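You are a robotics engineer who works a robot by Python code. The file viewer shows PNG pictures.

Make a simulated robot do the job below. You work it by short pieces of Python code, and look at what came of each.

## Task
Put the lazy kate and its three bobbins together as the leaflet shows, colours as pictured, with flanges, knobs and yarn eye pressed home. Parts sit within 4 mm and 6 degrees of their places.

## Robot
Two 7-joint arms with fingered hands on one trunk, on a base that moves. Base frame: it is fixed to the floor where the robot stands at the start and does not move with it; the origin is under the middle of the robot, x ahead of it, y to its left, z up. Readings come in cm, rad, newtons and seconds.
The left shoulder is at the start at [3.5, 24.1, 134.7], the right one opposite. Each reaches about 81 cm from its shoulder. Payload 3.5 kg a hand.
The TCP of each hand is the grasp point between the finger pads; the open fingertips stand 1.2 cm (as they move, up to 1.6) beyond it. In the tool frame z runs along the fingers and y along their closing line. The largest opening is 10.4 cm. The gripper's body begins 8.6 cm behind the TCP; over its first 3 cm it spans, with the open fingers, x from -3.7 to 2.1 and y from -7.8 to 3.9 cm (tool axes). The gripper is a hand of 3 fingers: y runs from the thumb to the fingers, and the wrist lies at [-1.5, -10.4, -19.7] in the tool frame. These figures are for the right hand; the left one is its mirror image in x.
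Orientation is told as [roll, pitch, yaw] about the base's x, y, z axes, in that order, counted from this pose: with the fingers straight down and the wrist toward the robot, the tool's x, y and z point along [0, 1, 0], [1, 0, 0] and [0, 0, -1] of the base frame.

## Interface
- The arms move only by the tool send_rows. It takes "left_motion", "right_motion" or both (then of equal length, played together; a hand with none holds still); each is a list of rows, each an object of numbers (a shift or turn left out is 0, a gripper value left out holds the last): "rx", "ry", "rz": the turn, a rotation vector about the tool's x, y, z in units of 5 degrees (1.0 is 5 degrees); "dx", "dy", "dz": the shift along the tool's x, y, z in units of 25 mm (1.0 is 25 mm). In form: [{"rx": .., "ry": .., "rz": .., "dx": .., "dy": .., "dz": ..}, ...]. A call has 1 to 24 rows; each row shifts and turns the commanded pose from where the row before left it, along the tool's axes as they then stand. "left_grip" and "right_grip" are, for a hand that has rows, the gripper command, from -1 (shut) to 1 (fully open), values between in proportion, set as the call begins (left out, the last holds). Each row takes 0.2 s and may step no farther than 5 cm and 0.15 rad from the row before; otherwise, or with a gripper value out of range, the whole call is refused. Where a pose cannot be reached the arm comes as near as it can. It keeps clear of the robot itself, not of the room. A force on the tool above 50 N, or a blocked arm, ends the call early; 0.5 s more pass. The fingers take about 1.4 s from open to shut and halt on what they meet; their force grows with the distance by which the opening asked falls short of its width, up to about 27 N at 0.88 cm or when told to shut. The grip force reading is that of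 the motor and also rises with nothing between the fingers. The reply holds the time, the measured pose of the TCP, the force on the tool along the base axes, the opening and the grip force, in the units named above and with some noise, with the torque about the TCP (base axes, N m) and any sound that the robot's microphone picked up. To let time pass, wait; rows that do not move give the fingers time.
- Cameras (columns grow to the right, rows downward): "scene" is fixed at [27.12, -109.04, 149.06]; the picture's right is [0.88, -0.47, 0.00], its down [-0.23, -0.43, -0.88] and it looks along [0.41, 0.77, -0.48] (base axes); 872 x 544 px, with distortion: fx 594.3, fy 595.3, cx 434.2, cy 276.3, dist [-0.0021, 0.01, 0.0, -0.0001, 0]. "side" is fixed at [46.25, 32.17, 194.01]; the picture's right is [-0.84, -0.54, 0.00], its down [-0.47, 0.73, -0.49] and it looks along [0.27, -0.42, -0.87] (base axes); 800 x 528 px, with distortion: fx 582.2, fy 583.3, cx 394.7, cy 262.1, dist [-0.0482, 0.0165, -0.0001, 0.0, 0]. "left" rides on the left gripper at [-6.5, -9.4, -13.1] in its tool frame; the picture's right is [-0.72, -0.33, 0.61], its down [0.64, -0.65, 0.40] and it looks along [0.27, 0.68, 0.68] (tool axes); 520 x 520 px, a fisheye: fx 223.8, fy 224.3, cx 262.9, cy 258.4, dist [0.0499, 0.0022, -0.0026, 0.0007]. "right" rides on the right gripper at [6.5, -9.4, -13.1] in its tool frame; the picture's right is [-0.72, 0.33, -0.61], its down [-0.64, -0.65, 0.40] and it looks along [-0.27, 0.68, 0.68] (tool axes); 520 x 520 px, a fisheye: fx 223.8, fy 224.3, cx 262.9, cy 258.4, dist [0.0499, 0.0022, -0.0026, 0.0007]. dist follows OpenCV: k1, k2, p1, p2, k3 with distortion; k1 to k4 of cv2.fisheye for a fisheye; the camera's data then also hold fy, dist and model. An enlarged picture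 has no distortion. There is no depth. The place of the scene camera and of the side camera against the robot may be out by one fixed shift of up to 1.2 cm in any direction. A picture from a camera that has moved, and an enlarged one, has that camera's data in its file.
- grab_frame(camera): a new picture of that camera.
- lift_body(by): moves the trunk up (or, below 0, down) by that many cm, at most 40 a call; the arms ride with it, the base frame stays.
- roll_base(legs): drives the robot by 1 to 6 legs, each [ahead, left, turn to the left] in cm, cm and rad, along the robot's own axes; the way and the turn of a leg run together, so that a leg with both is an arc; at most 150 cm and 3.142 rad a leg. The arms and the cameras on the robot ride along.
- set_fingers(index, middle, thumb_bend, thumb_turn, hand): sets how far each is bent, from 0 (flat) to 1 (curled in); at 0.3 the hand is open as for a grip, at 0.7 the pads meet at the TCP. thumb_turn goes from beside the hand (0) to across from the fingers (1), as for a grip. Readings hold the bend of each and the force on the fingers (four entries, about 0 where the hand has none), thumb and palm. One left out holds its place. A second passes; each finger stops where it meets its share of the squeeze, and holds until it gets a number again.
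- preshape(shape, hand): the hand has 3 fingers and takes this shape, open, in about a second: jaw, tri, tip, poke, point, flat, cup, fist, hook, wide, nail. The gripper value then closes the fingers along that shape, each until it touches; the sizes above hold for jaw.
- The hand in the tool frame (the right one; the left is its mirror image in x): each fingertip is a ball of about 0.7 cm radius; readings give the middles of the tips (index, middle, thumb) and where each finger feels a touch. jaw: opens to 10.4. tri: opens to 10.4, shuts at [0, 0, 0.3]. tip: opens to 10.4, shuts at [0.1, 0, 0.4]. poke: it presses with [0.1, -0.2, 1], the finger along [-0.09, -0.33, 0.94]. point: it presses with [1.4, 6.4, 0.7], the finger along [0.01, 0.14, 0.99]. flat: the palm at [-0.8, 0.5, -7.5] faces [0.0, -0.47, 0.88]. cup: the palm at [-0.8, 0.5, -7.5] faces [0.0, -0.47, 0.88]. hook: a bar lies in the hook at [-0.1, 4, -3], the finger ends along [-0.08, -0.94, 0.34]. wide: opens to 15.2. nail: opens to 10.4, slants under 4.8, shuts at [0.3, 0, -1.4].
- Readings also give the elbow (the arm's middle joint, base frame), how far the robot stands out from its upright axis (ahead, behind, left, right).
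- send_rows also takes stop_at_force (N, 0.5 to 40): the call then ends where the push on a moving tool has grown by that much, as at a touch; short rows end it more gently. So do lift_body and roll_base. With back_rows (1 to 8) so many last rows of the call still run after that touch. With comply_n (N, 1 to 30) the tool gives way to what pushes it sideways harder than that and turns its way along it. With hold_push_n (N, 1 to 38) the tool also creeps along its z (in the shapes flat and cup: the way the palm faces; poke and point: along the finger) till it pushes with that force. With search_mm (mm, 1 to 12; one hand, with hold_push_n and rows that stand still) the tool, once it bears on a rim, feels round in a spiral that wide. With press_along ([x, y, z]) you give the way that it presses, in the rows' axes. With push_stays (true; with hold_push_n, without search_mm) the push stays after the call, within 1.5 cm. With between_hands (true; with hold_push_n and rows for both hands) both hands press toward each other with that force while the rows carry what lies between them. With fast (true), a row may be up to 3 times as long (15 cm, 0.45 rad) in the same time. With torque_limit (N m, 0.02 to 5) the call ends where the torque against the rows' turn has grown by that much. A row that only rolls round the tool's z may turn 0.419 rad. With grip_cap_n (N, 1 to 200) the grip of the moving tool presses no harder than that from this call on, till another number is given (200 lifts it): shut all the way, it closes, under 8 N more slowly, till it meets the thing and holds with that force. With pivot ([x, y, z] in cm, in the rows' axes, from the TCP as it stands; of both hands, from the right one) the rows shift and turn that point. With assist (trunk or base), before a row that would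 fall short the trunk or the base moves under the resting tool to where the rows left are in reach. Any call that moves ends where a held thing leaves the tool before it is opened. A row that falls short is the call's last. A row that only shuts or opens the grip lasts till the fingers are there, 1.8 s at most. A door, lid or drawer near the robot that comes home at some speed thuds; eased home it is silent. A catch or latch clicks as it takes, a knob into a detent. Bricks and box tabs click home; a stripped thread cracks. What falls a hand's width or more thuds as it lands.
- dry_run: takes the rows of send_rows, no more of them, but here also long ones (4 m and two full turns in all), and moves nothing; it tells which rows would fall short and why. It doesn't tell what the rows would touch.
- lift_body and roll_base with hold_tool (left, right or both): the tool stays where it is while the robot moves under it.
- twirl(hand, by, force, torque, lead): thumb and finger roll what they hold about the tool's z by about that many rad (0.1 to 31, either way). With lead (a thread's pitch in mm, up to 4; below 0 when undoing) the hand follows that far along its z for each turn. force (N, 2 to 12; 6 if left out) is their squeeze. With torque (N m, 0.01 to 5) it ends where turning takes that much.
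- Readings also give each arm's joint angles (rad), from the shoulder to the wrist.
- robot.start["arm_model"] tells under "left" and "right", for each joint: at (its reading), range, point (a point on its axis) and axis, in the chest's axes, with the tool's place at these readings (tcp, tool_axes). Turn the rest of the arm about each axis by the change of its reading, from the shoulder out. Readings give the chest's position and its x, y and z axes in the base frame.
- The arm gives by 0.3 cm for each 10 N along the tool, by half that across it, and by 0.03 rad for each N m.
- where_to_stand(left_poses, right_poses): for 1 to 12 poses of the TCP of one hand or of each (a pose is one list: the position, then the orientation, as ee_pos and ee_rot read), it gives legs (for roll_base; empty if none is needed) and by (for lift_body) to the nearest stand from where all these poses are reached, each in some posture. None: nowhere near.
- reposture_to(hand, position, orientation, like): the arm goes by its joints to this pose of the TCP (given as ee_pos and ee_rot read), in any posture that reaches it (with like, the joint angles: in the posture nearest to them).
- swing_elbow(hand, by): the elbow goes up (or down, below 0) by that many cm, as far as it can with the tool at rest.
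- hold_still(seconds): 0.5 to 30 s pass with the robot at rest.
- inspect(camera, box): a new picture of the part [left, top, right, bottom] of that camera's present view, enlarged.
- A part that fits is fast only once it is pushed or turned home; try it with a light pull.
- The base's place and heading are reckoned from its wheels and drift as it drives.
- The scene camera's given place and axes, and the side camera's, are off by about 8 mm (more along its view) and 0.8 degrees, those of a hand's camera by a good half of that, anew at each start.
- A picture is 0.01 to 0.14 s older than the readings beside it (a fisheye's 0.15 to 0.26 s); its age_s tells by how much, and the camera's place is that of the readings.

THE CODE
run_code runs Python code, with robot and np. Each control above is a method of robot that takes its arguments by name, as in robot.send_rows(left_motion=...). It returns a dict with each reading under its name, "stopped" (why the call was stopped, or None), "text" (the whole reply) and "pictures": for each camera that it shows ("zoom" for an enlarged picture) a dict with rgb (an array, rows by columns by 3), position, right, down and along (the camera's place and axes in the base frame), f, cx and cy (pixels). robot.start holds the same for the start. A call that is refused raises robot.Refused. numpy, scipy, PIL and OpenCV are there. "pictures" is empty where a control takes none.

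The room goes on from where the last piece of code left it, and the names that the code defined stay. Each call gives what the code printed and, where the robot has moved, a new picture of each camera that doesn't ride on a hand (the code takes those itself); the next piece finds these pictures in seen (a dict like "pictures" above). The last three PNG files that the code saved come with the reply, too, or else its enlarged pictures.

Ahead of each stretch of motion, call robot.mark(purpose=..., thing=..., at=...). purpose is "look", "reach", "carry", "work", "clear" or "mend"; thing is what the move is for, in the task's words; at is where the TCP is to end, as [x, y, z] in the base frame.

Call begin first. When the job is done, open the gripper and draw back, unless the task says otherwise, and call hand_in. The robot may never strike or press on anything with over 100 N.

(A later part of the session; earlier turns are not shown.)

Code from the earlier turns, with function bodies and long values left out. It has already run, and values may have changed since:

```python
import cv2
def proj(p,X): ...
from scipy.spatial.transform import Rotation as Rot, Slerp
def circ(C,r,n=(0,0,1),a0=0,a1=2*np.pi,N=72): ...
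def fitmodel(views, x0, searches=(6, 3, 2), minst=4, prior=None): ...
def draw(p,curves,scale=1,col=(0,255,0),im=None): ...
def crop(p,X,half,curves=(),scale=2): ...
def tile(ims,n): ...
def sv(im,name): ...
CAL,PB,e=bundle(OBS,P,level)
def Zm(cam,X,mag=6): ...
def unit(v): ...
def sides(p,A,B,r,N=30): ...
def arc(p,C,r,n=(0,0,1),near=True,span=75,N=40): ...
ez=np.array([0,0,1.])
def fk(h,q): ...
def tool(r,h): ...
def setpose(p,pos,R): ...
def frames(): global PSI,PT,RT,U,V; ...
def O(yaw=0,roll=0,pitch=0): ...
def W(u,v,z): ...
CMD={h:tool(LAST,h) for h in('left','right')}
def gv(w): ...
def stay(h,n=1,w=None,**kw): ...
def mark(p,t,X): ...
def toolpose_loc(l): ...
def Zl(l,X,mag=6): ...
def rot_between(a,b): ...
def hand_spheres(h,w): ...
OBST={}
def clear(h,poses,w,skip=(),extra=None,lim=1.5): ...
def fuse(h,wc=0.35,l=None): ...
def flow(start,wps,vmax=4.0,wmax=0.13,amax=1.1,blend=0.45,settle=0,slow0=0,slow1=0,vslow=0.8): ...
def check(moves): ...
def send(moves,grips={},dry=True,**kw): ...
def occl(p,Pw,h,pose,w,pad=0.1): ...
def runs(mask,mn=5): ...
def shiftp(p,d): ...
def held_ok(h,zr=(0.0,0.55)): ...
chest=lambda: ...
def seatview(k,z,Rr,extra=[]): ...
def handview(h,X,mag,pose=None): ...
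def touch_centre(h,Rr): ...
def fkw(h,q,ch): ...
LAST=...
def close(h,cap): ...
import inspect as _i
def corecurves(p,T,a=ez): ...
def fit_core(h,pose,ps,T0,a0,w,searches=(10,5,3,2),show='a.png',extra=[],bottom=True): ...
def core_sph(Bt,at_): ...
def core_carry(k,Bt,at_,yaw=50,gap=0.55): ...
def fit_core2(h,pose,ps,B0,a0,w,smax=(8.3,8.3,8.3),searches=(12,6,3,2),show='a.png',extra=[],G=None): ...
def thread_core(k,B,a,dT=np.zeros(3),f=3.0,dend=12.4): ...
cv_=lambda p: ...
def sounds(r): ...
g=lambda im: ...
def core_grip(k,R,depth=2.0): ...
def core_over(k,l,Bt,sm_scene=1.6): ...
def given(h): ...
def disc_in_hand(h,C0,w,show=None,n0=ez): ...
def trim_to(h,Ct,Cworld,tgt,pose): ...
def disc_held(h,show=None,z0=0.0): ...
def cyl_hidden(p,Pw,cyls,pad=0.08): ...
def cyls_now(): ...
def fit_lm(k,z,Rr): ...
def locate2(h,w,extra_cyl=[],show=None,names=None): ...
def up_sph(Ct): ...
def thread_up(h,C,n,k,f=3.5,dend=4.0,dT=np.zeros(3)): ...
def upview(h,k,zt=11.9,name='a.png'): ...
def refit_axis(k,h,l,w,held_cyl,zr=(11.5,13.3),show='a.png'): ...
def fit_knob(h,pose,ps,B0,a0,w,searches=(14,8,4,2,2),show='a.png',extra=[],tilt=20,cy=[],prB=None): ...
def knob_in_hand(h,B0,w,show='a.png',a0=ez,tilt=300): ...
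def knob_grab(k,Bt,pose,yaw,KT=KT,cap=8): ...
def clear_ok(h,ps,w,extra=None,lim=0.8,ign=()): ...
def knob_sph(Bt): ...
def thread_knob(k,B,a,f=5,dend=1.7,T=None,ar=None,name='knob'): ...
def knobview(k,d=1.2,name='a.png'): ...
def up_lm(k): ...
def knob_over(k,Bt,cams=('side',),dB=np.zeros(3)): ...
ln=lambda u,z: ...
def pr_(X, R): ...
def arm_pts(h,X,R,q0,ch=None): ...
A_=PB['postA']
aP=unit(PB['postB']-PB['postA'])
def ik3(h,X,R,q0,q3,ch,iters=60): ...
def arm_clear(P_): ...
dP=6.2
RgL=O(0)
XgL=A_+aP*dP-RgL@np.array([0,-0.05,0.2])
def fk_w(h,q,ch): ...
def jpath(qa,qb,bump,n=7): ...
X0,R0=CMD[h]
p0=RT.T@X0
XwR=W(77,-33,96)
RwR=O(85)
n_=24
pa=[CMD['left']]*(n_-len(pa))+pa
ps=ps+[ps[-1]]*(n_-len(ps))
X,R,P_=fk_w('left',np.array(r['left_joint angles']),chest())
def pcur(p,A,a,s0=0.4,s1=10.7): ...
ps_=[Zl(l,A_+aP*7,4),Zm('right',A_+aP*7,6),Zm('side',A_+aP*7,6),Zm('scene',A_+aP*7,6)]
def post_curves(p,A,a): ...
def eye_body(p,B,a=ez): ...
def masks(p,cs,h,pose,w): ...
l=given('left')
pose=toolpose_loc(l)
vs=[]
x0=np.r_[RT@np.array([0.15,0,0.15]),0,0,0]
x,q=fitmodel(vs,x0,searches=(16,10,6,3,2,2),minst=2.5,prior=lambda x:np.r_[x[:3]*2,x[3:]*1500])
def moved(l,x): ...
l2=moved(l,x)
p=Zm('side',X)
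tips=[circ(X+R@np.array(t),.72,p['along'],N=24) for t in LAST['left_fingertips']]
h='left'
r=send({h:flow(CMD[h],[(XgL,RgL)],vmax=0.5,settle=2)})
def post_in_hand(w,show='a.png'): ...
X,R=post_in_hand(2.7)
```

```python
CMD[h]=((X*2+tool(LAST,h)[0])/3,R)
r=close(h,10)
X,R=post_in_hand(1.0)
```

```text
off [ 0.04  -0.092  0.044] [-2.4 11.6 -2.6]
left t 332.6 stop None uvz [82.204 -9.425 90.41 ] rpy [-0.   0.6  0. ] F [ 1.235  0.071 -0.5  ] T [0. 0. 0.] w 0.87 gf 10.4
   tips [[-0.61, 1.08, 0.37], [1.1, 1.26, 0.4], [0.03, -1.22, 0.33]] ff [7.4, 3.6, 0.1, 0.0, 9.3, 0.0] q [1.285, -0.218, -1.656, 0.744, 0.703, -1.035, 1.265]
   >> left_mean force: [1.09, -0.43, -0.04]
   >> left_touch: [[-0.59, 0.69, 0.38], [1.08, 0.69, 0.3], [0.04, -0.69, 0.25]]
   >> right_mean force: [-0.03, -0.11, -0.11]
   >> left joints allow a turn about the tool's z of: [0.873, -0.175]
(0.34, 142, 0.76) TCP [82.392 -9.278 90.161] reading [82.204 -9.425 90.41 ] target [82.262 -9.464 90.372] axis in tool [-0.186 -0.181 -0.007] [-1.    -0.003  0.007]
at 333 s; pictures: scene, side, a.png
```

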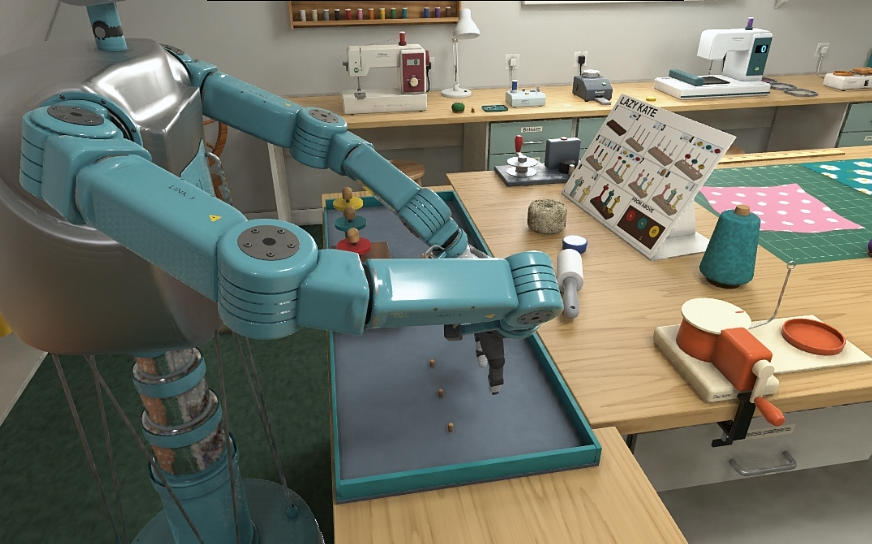

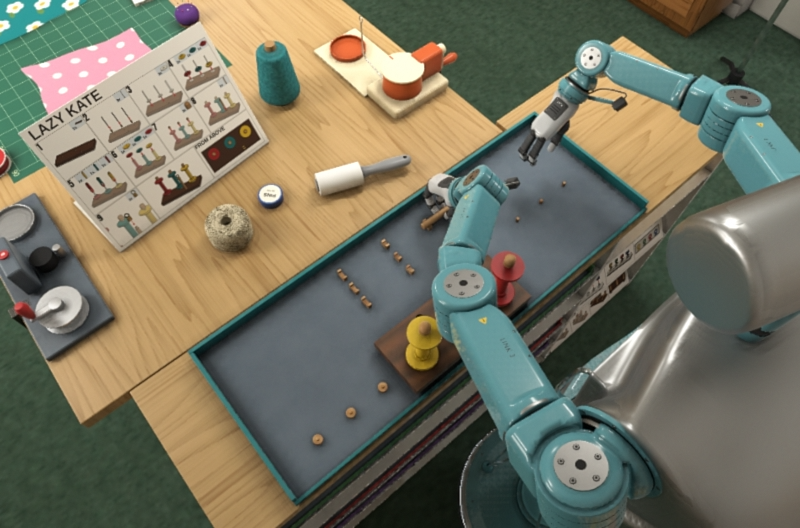

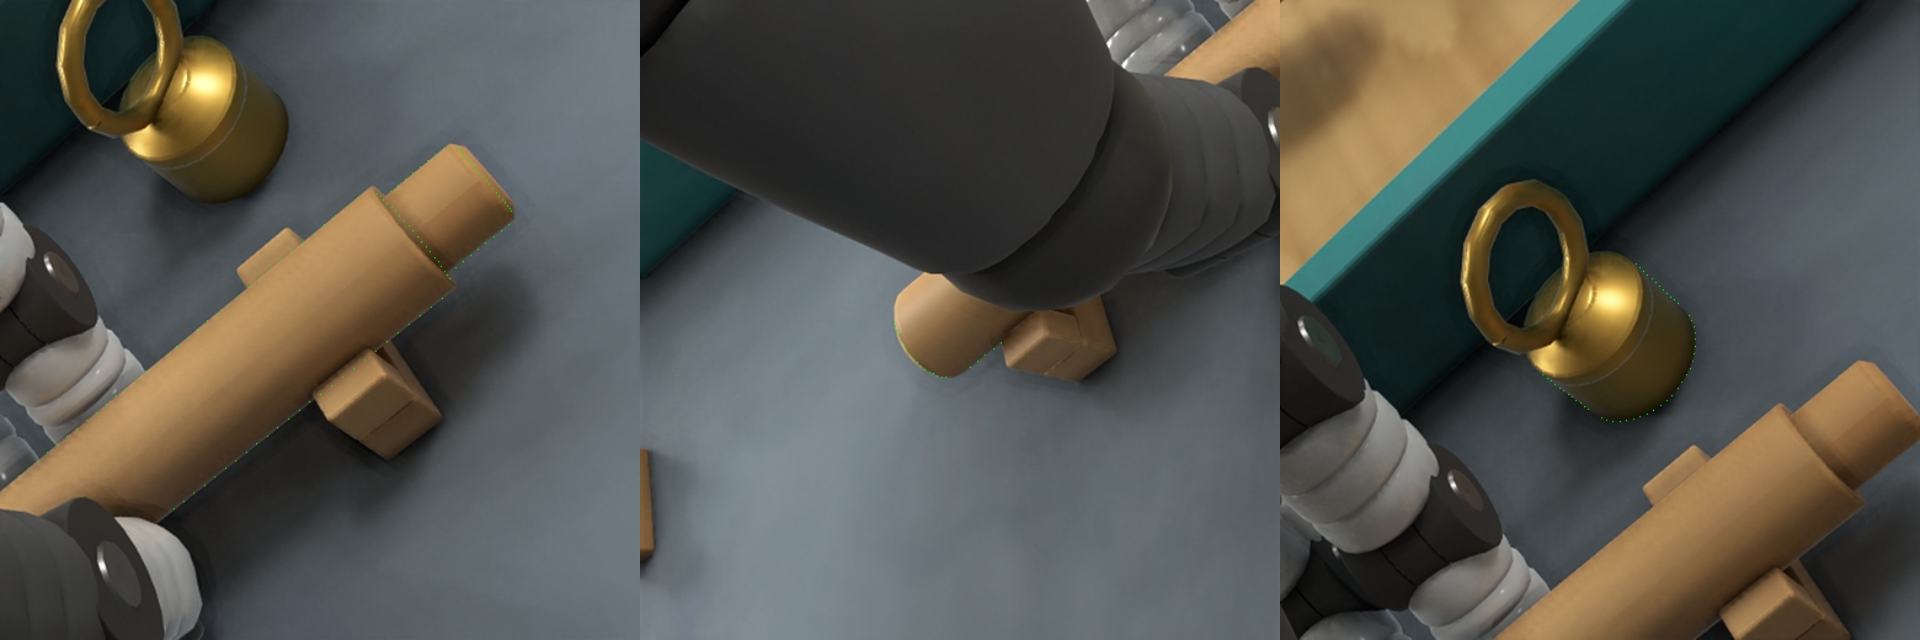

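```python
held_ok(h);ch=chest()
for i in range(13): OBST.pop('po%d'%i)
X0,R0=CMD[h];q0=np.array(LAST['left_joint angles'])
Ft=np.array([6.08,0.0,0.26])
Rv=O(-30,-90);Xh=PB['holeP']+ez*0.6-Rv@Ft
qa,e,_=ik3('left',X0+ez*6.5,R0,q0,-1.6,ch)
qb,e2,_=ik3('left',Xh+ez*3,Rv,np.array([1.,0.87,-1.55,1.33,0.07,1.01,2.48]),-1.6,ch);print(e,e2,qa.round(2),qb.round(2))
J=jpath(qa,qb,[0.07,0.2,0,0.33,0,0,0],n=7)
for X,R,P_ in J: print((RT.T@X).round(1),'foot',(RT.T@(X+R@Ft)).round(1),arm_clear(P_))
wps=[(X0+ez*6.5,R0)]+[(X,R) for X,R,P_ in J[1:-1]]+[(Xh+ez*3,Rv),(Xh,Rv)]
pc=flow(CMD[h],wps,vmax=3.8,wmax=0.135,settle=2,slow0=1.2,slow1=0.8,blend=0.5)
print(len(pc),check({h:pc}))
post_sph=np.array([[6.08-s,0,0.26,0.7] for s in np.linspace(0.7,11.3,14)])
clear(h,pc,1.0,extra=post_sph,lim=2.5)
SR=hand_spheres('right',4.2);PR=CMD['right'][0]+SR[:,:3]@CMD['right'][1].T
print(min((np.linalg.norm((X+post_sph[:,:3]@R.T)[:,None]-PR[None],axis=2)-SR[:,3]).min() for X,R in pc))
```

```text
1.1064209053987045e-14 3.468247513391593e-14 [ 1.4  -0.15 -1.6   0.94  0.74 -1.19  1.28] [ 1.03  0.87 -1.6   1.33  0.11  1.01  2.45]
[82.2 -9.3 96.9] foot [82.2 -3.3 96.6] {'upper': 10.5, 'elbow': 9.1, 'fore': 9.1, 'wrist': 10.4}
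[85.7 -7.5 98.4] foot [86.2 -1.9 96.1] {'upper': 10.8, 'elbow': 9.4, 'fore': 8.2, 'wrist': 10.4}
[ 85.2  -5.2 101.2] foot [86.4 -0.7 97.3] {'upper': 14.7, 'elbow': 13.3, 'fore': 6.9, 'wrist': 8.9}
[ 82.   -2.3 103.6] foot [83.6  0.8 98.7] {'upper': 19.1, 'elbow': 17.7, 'fore': 6.3, 'wrist': 6.5}
[ 77.5   1.5 104.5] foot [79.1  3.1 98.8] {'upper': 22.2, 'elbow': 20.8, 'fore': 6.3, 'wrist': 5.1}
[ 72.4   6.1 103.4] foot [73.3  6.6 97.4] {'upper': 24.2, 'elbow': 23.0, 'fore': 8.3, 'wrist': 7.0}
[ 66.3  11.7 101.4] foot [66.2 11.5 95.3] {'upper': 25.6, 'elbow': 24.7, 'fore': 12.4, 'wrist': 11.1}
25 True
clearance left {'eye': (0.54, 0, [-1.1, 3.2, -2.1]), 'cr00': (-0.41, 0, [4.6, 0.0, 0.3]), 'cr01': (-0.32, 0, [4.6, 0.0, 0.3]), 'cr10': (-0.38, 0, [-3.6, 0.0, 0.3]), 'cr11': (-0.33, 0, [-3.6, 0.0, 0.3]), 'upA': (1.87, 19, [-0.1, -2.8, -3.2]), 'board': (0.6, 24, [5.4, 0.0, 0.3]), 'floor': (0.71, 0, [1.1, 1.3, 0.4]), 'farrim': (1.75, 0, [1.3, 3.9, -2.0])}
13.671222660486107
at 333 s; pictures: scene, side
```

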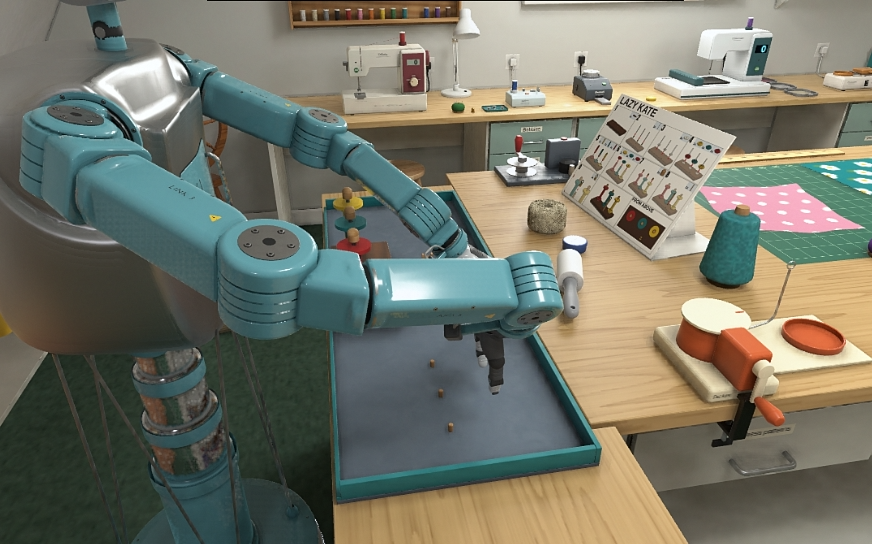

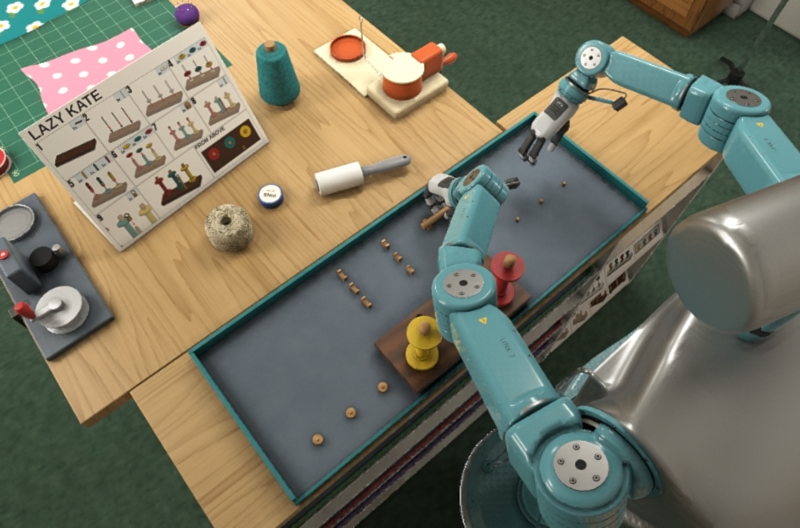

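```python
J=jpath(qa,qb,[0.10,0.22,0,0.38,0,0,0],n=7)
wps=[(X0+ez*6.5,R0)]+[(X,R) for X,R,P_ in J[1:-1]]+[(Xh+ez*3,Rv),(Xh,Rv)]
pc=flow(CMD[h],wps,vmax=4.2,wmax=0.142,amax=1.25,settle=2,slow0=1.0,slow1=0.6,blend=0.5)
print(len(pc))
def elbow_at(X,R,sw,ch):
    # elbow on its circle, swivel sw from straight-down
    cp,cR=ch;x,Rr,pts,axs=fk('left',q0);S=cp+cR@pts[1];l1=np.linalg.norm(pts[3]-pts[1]);l2=np.linalg.norm(pts[5]-pts[3])
    Wt=X+R@(Rr.T@(pts[5]-x));d=np.linalg.norm(Wt-S);n=(Wt-S)/d;a=(l1*l1-l2*l2+d*d)/(2*d);rr=np.sqrt(max(l1*l1-a*a,0))
    dn=unit(-ez+n*n[2]);out=np.cross(n,dn);out*=np.sign(out@V+0.3*out@U)
    E=S+n*a+rr*(np.cos(sw)*dn+np.sin(sw)*out);P_=np.zeros((7,3));P_[1]=S;P_[3]=E;P_[5]=Wt;return P_
for sw in(100,80,60,40):
    mn={}
    for X,R in pc[5:]:
        for k,v in arm_clear(elbow_at(X,R,np.radians(sw),ch)).items(): mn[k]=min(mn.get(k,99),v)
    print(sw,mn,RT.T@elbow_at(X0,R0,np.radians(sw),ch)[3])
clear_ok(h,pc,1.0,extra=post_sph,ign=('eye','cr00','cr01','cr10','cr11','board','floor'))
```

```text
24
100 {'upper': 13.7, 'elbow': 12.3, 'fore': 6.9, 'wrist': 5.6} [ 55.962  12.98  120.078]
80 {'upper': 9.6, 'elbow': 8.2, 'fore': 6.5, 'wrist': 5.6} [ 55.226  13.503 117.442]
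60 {'upper': 5.9, 'elbow': 4.5, 'fore': 4.3, 'wrist': 5.6} [ 53.983  13.218 114.965]
40 {'upper': 3.7, 'elbow': 2.3, 'fore': 1.4, 'wrist': 5.6} [ 52.381  12.159 112.946]
clearance left {'eye': (0.54, 0, [-1.1, 3.2, -2.1]), 'cr00': (-0.41, 0, [4.6, 0.0, 0.3]), 'cr01': (-0.32, 0, [4.6, 0.0, 0.3]), 'cr10': (-0.38, 0, [-3.6, 0.0, 0.3]), 'cr11': (-0.33, 0, [-3.6, 0.0, 0.3]), 'board': (0.6, 23, [5.4, 0.0, 0.3]), 'floor': (0.72, 0, [1.1, 1.3, 0.4])}
at 333 s; pictures: none, as the robot has not moved
```

```python
mark('carry','post',Xh)
r=send({h:pc});print(r['stopped'],sounds(r));held_ok(h)
print('left elbow',RT.T@np.array(r['left_elbow']))
Hp=PB['holeP']
ll=locate2('left',1.0,extra_cyl=[(Hp,0.8,0.3,12.6)],show='b.png')
lr=locate2('right',4.2,extra_cyl=[(Hp,0.8,0.3,12.6)],show='c.png')
X,R=toolpose_loc(ll);F0=X+R@Ft;a0=-R[:,0]
ps_=[Zl(ll,F0+a0*1,6),Zl(lr,F0+a0*4,6),Zm('side',F0+a0*6),Zm('scene',F0+a0*6)]
sv(tile([cv2.resize(crop(p,F0+a0*s_,220,post_curves(p,F0,a0)+[circ(Hp,.725,N=30)],1.5),(640,640)) for p,s_ in zip(ps_,(1,4,6,6))],2),'a.png')
```

```text
off [-0.034 -0.038 -0.005] [-7.4  7.7  3.6]
left t 337.5 stop None uvz [66.256 11.708 98.36 ] rpy [-90.6   0.2 -29.8] F [-0.28   0.227 -0.6  ] T [0. 0. 0.] w 0.79 gf 9.8
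   tips [[-0.61, 1.08, 0.37], [1.1, 1.26, 0.4], [-0.13, -1.22, 0.31]] ff [6.5, 3.3, 0.0, 0.0, 9.5, 0.0] q [1.295, 0.724, -2.196, 1.211, 0.604, 1.161, 2.135]
   >> left_mean force: [0.33, 0.05, -0.54]
   >> left_touch: [[-0.65, 0.71, 0.3], [1.05, 0.7, 0.26], [-0.14, -0.67, 0.22]]
   >> right_mean force: [0.07, 0.24, 0.03]
   >> left joints allow a turn about the tool's z of: [0.698, -0.698]
None []
left elbow [ 50.653  40.845 118.33 ]
locate2 7 (0.15, 426, 0.97) shift [-0.101 -0.105  0.039] [-0.7 -1.4 -2.4] TCP [66.263 11.591 98.438] minus reading [ 0.006 -0.117  0.078] minus CMD [-0.028 -0.154  0.073]
locate2 7 (0.26, 466, 0.91) shift [ 0.043  0.075 -0.055] [0.  0.2 0.1] TCP [ 76.972 -32.859  96.075] minus reading [-0.095  0.152 -0.065] minus CMD [-0.028  0.141  0.075]
at 338 s; pictures: scene, side, b.png, c.png, a.png
```

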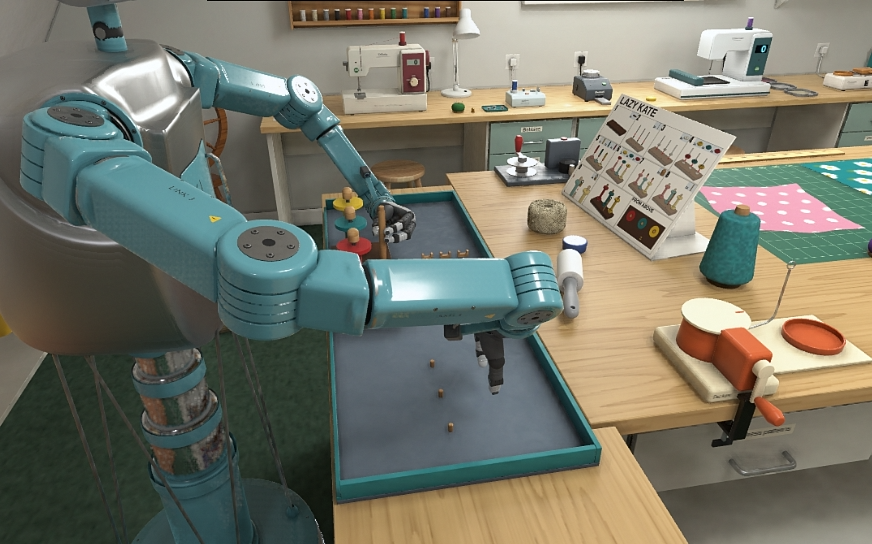

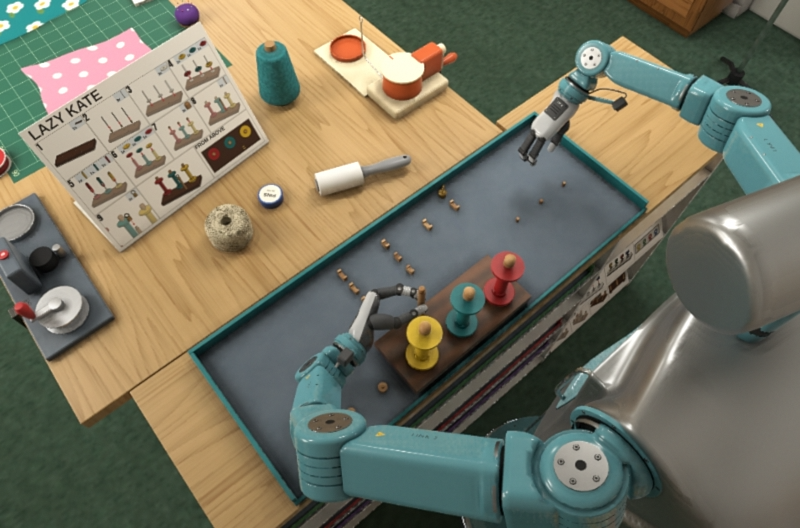

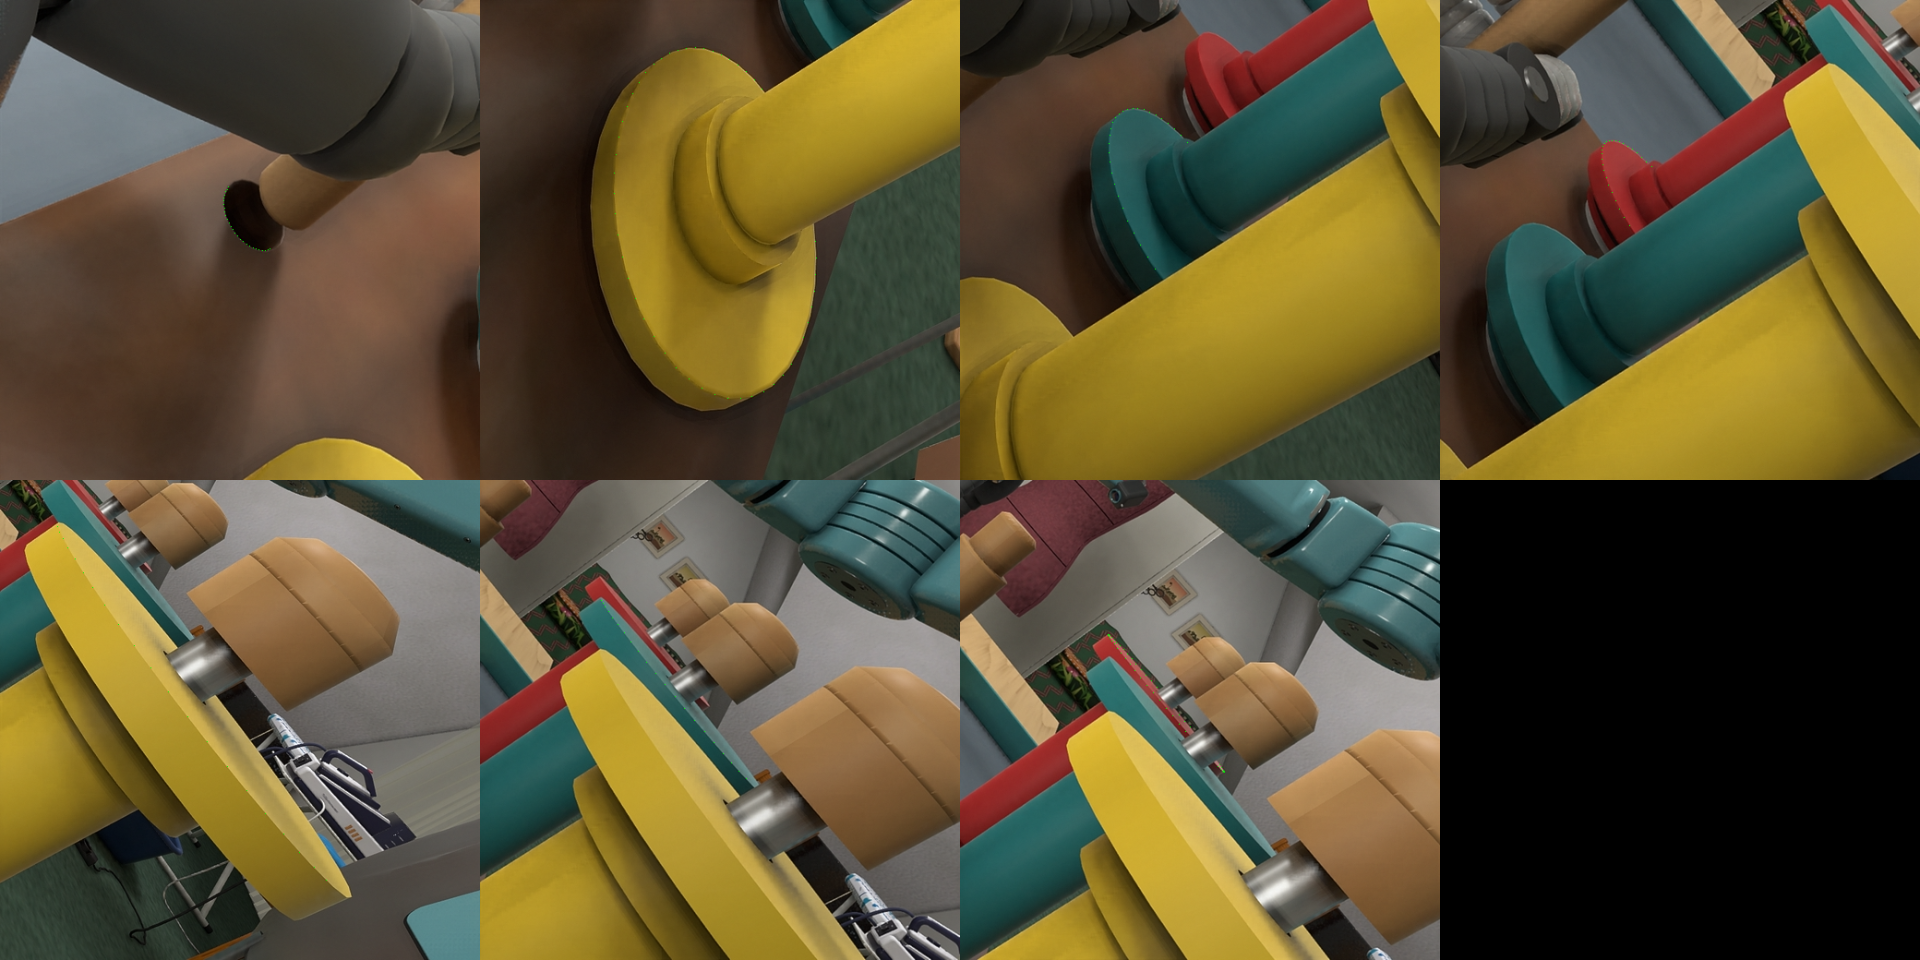

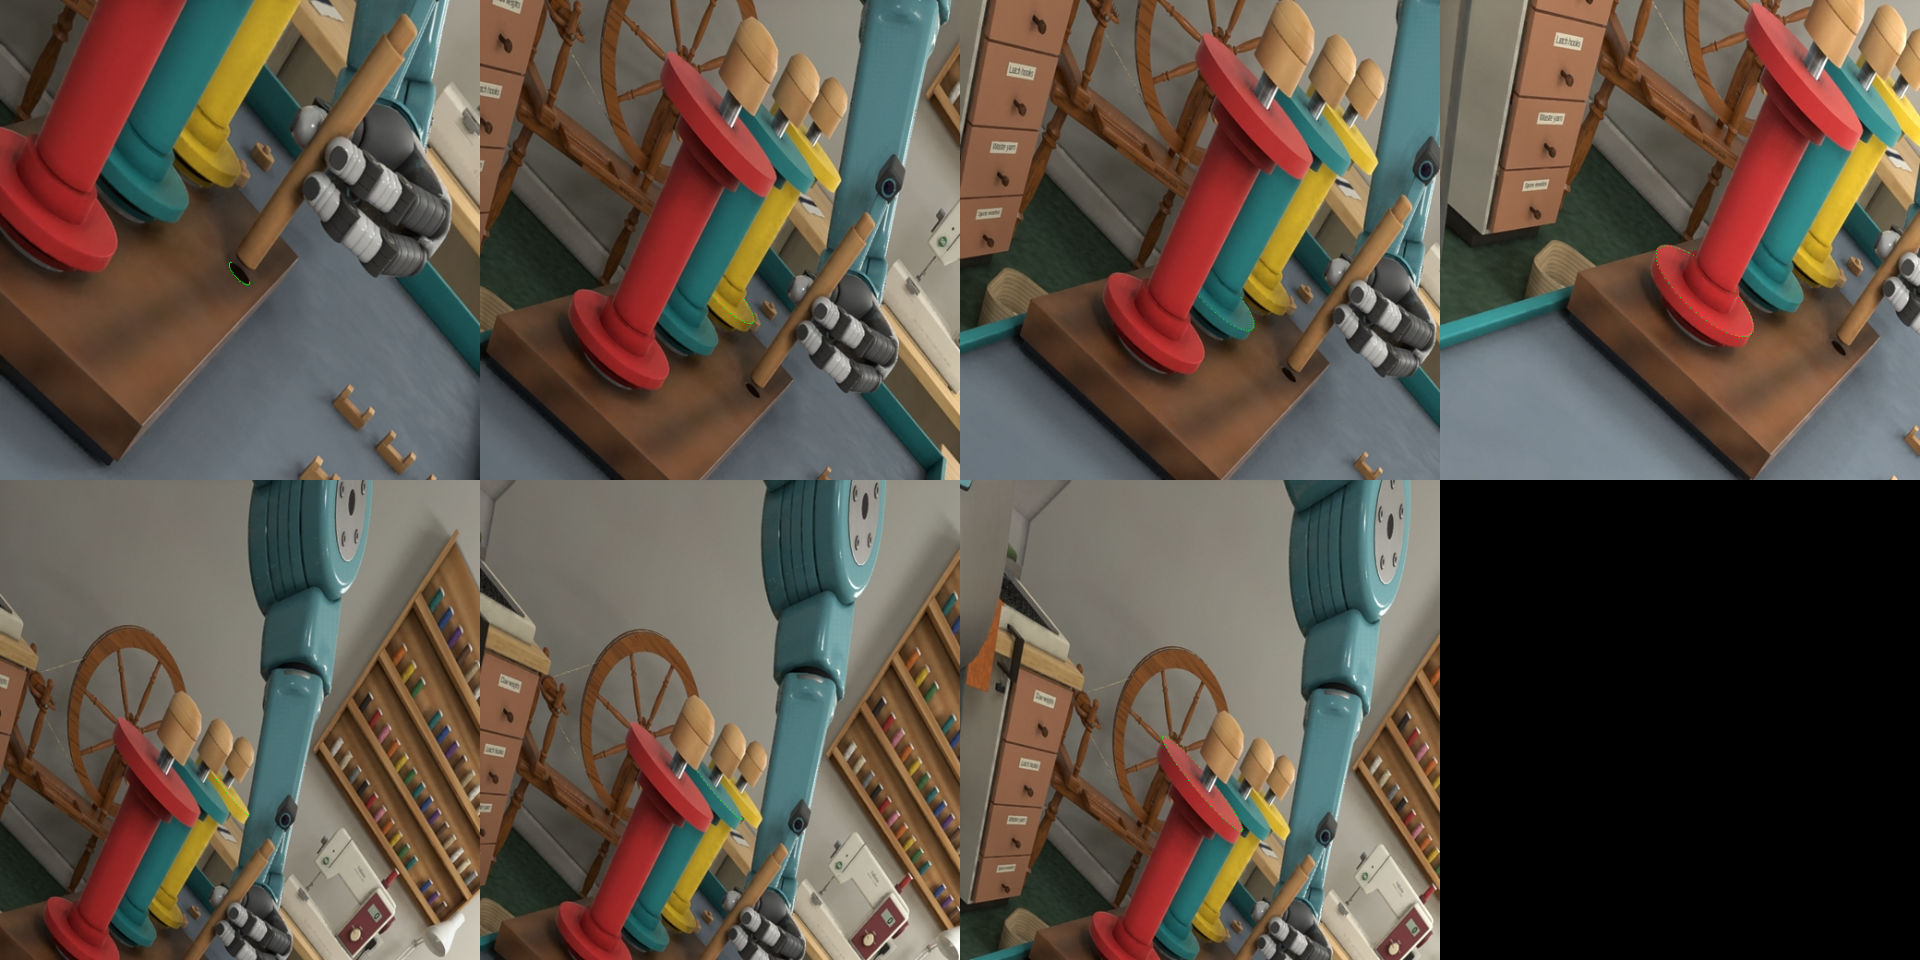

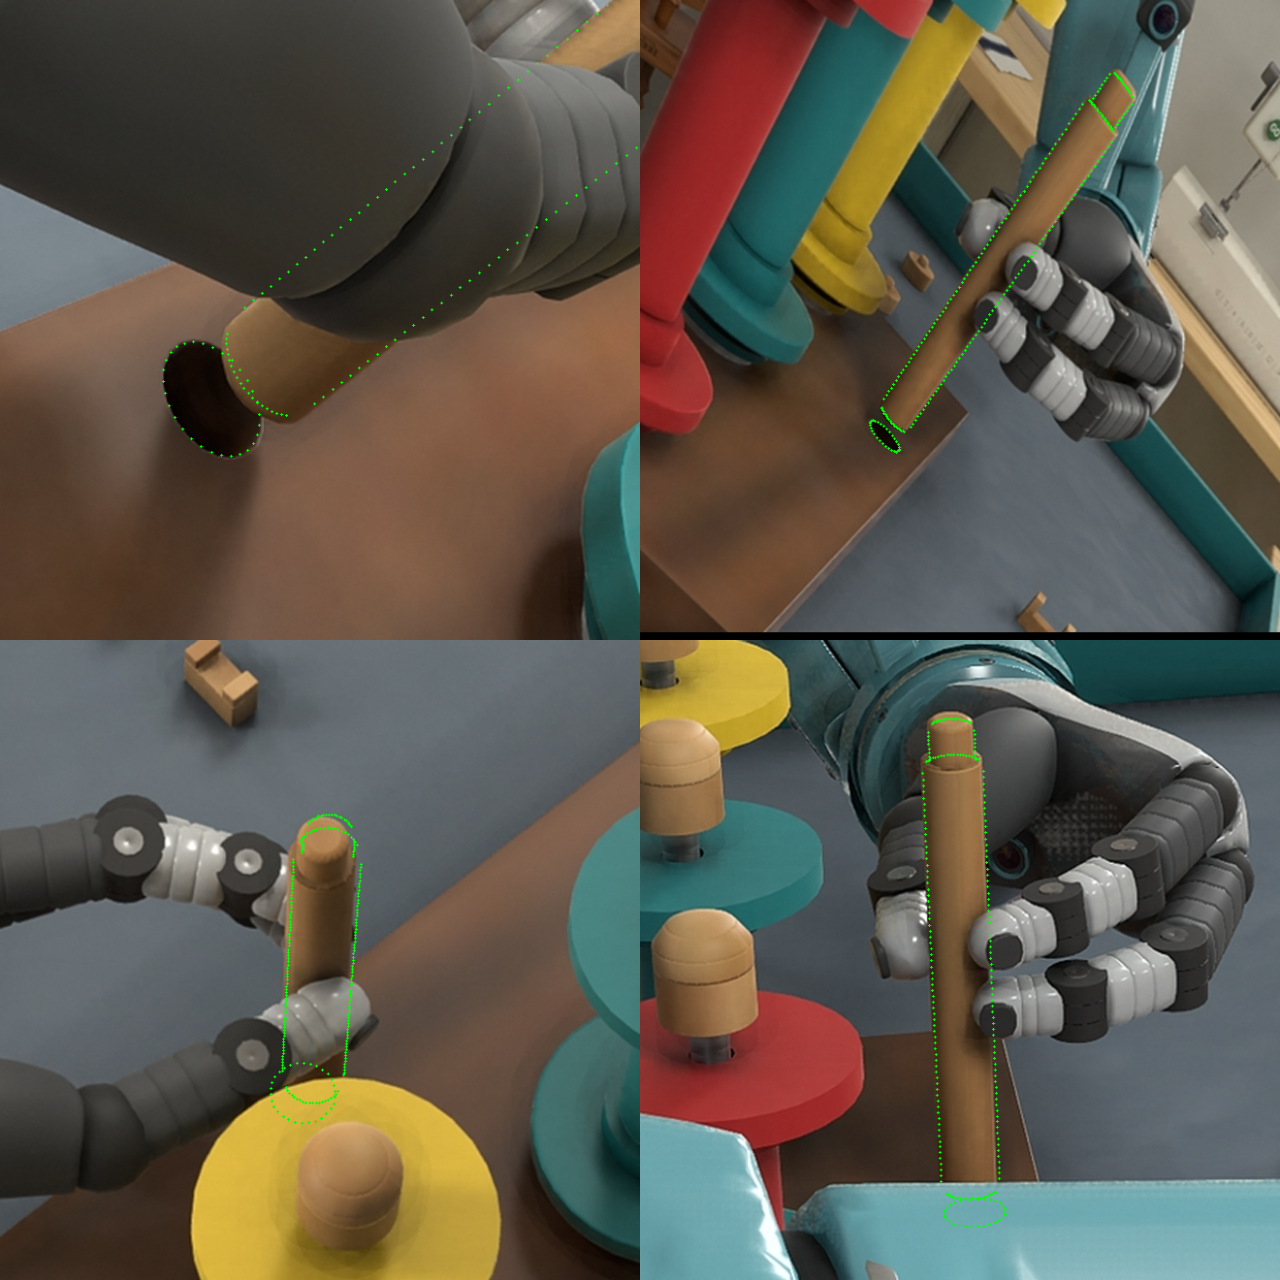

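```python
def pc2(p,A,a):
    cs=sides(p,A+a*.3,A+a*10.7,.685,80)+sides(p,A+a*11.0,A+a*11.7,.51,8)
    cs.append(arc(p,A+a*.15,.68,a,span=70,N=20))
    return cs
poseL=toolpose_loc(ll)
def fit_post(views,F0,a0,pose,w,show='a.png',scene_zmin=None):
    def ax(x): return x[:3],unit(a0+x[3]*U+x[4]*V)
    vs=[]
    for p,smin in views:
        cs=pc2(p,F0,a0);idx=[]
        for j,c in enumerate(cs):
            m=~occl(p,c,'left',pose,w,pad=0.15)&~cyl_hidden(p,c,cyls_now())&((c-F0)@a0>smin)
            uv=proj(p,c);H_,W_=p['rgb'].shape[:2];m&=(uv[:,0]>14)&(uv[:,0]<W_-14)&(uv[:,1]>14)&(uv[:,1]<H_-14)
            idx+=[(j,r_) for r_ in runs(m)]
        if idx: vs.append((p,lambda x,p=p,idx=idx:(lambda cs:[cs[j][i] for j,i in idx])(pc2(p,*ax(x)))))
    x,q=fitmodel(vs,np.r_[F0,0,0],searches=(8,5,3,2,2),minst=2.5,prior=lambda x:(x[:3]-F0)*2)
    F,a=ax(x);print('foot-hole',RT.T@(F-Hp),'axis',RT.T@a,q,'in tool',pose[1].T@(F-pose[0]),pose[1].T@a)
    sv(tile([cv2.resize(draw(p,f(x)+[circ(Hp,.725,N=30)],1),(640,640)) for p,f in vs],3),show)
    return F,a
F,a=fit_post([(ps_[0],-1),(Zl(ll,F0+a0*9,6),-1),(ps_[1],-1),(ps_[2],6),(ps_[3],1)],F0,a0,poseL,1.0)
```

```text
foot-hole [-0.137 -0.061  0.65 ] axis [0.013 0.009 1.   ] (0.26, 455, 0.83) in tool [ 6.106 -0.11   0.178] [-1.     0.002 -0.006]
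at 338 s; pictures: a.png
```

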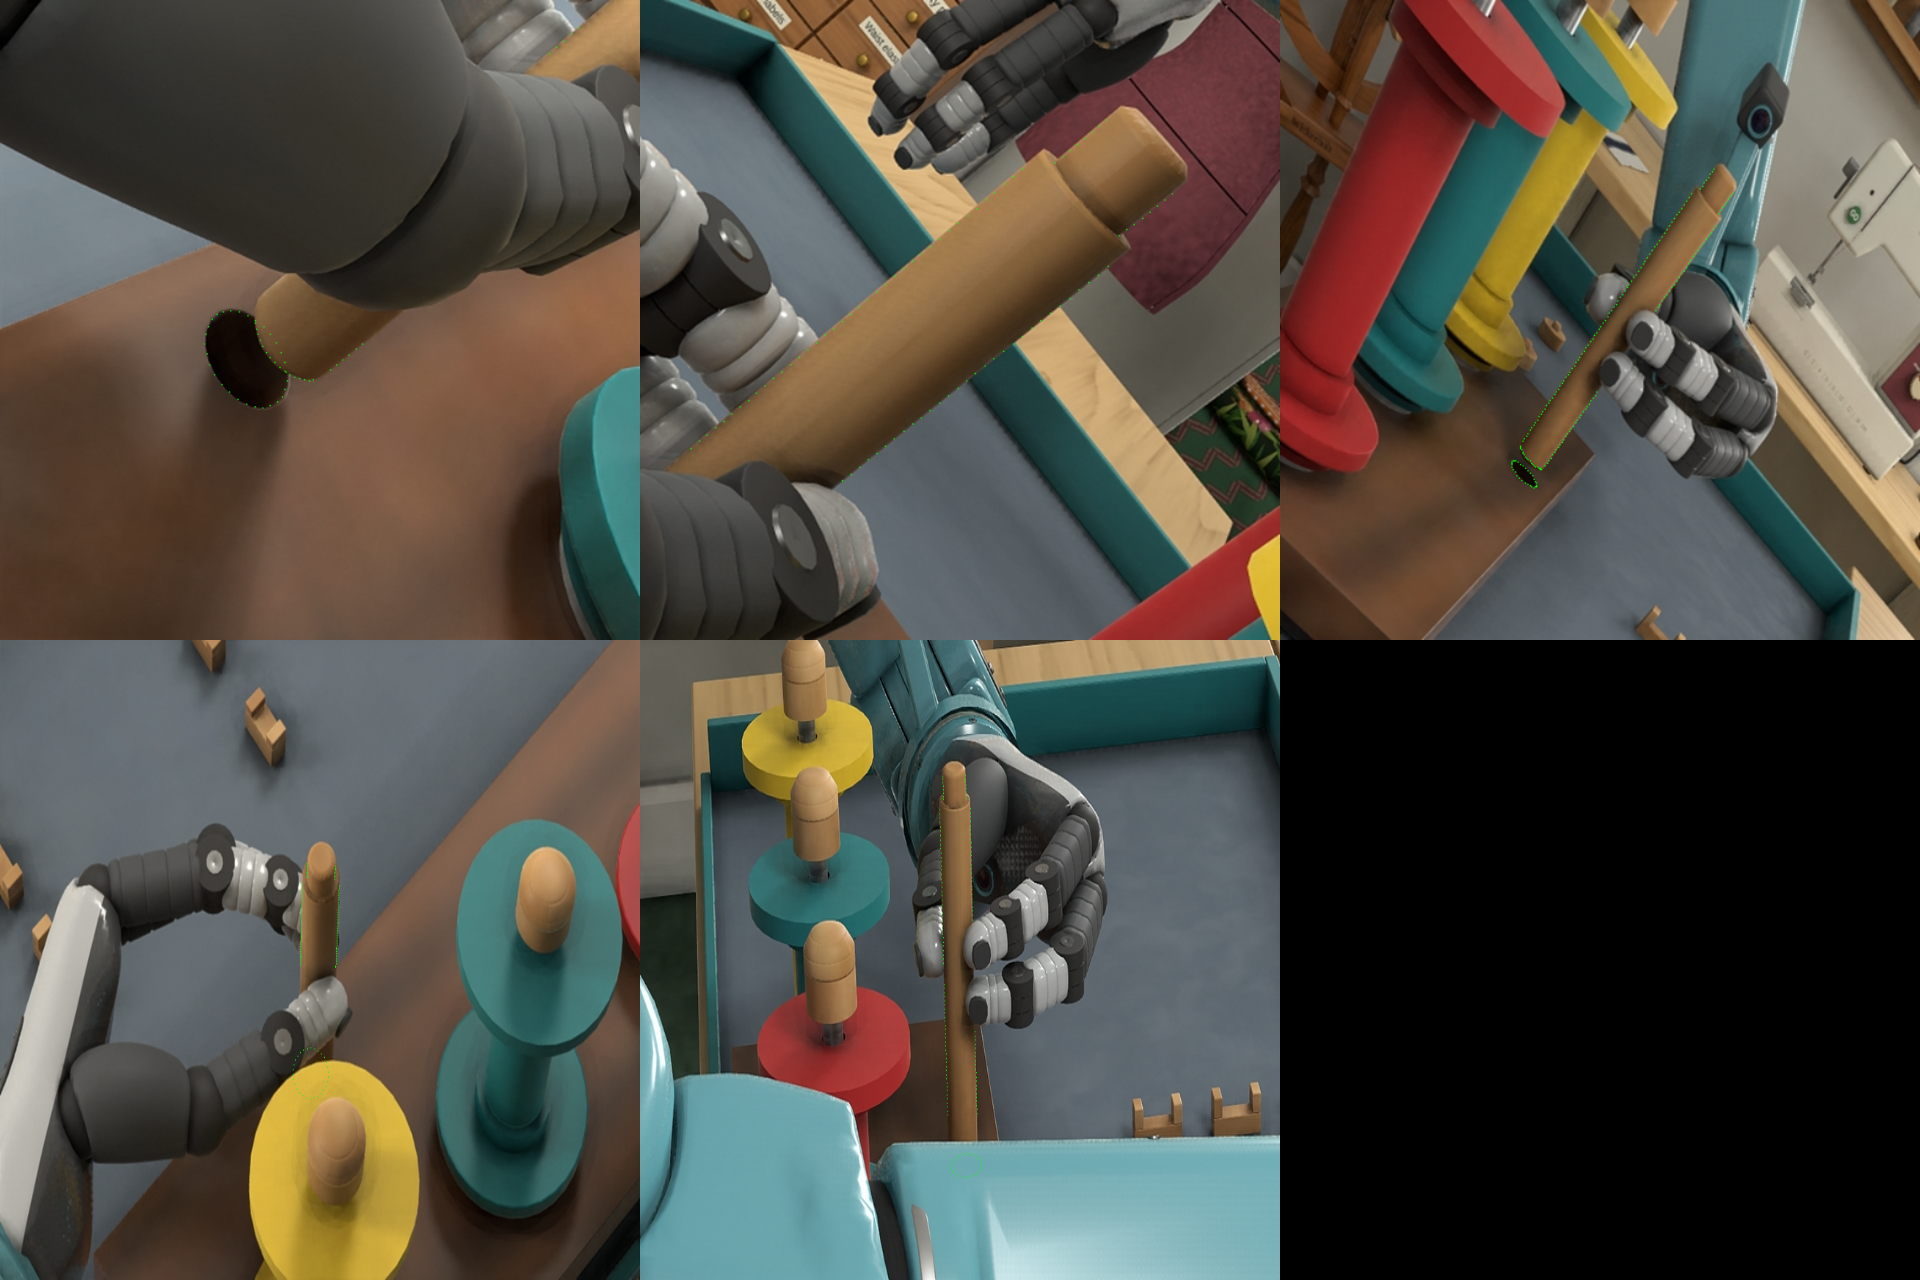

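```python
CMD[h]=poseL;X,R=poseL
dR=rot_between(a,ez);R1_=dR@R;off=dR@(X-F)
Ft=R.T@(F-X);at_=R.T@a
mark('carry','post',Hp-ez*2+off)
r=send({h:[(Hp+ez*d+off,R1_) for d in(0.45,0.25,0.17,0.17,0.17)]})
def post_now(show='a.png',smin_r=-1):
    ll=locate2('left',1.0,extra_cyl=[(Hp,0.8,0.0,12.6)]);lr=locate2('right',4.2,extra_cyl=[(Hp,0.8,0.0,12.6)])
    pose=toolpose_loc(ll);X,R=pose;F0=X+R@Ft;a0=R@at_;s0=max(-1,(Hp-F0)[2]+0.15)
    F,a=fit_post([(Zl(ll,F0+a0*1.5,6),s0),(Zl(ll,F0+a0*9,6),s0),(Zl(lr,F0+a0*5,6),s0),(Zm('side',F0+a0*6),6),(Zm('scene',F0+a0*6),max(1.5,s0+2))],F0,a0,pose,1.0,show=show)
    return F,a,pose
F,a,poseL=post_now()
```

```text
off [ 0.067  0.036 -0.092] [-0.3  1.1 -0.6]
left t 338.6 stop None uvz [66.385 11.633 97.87 ] rpy [-89.7  -0.1 -29.7] F [ 0.161  0.155 -0.5  ] T [ 0.013  0.025 -0.02 ] w 0.79 gf 9.8
   tips [[-0.61, 1.08, 0.37], [1.1, 1.26, 0.4], [-0.13, -1.22, 0.31]] ff [6.6, 3.2, 0.0, 0.1, 9.5, 0.1] q [1.285, 0.717, -2.194, 1.19, 0.599, 1.168, 2.129]
   >> left_mean force: [0.09, 0.0, -0.64]
   >> left_touch: [[-0.57, 0.71, 0.28], [1.06, 0.7, 0.28], [-0.06, -0.77, 0.16]]
   >> right_mean force: [-0.07, 0.0, 0.18]
   >> left joints allow a turn about the tool's z of: [0.698, -0.698]
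locate2 7 (0.57, 252, 0.59) shift [ 0.313 -0.004 -0.332] [  0.7 -42.5  -3.6] TCP [66.531 11.768 97.682] minus reading [ 0.146  0.135 -0.188] minus CMD [ 0.213  0.172 -0.28 ]
locate2 7 (0.25, 440, 0.93) shift [ 0.032  0.069 -0.043] [0.3 0.2 0.3] TCP [ 76.964 -32.87   96.086] minus reading [-0.103  0.141 -0.044] minus CMD [-0.036  0.13   0.086]
foot-hole [-0.062  0.322 -0.097] axis [ 0.044 -0.     0.999] (0.52, 264, 0.72) in tool [ 6.105 -0.246 -0.02 ] [-1.     0.011  0.006]
at 339 s; pictures: scene, side, a.png
```

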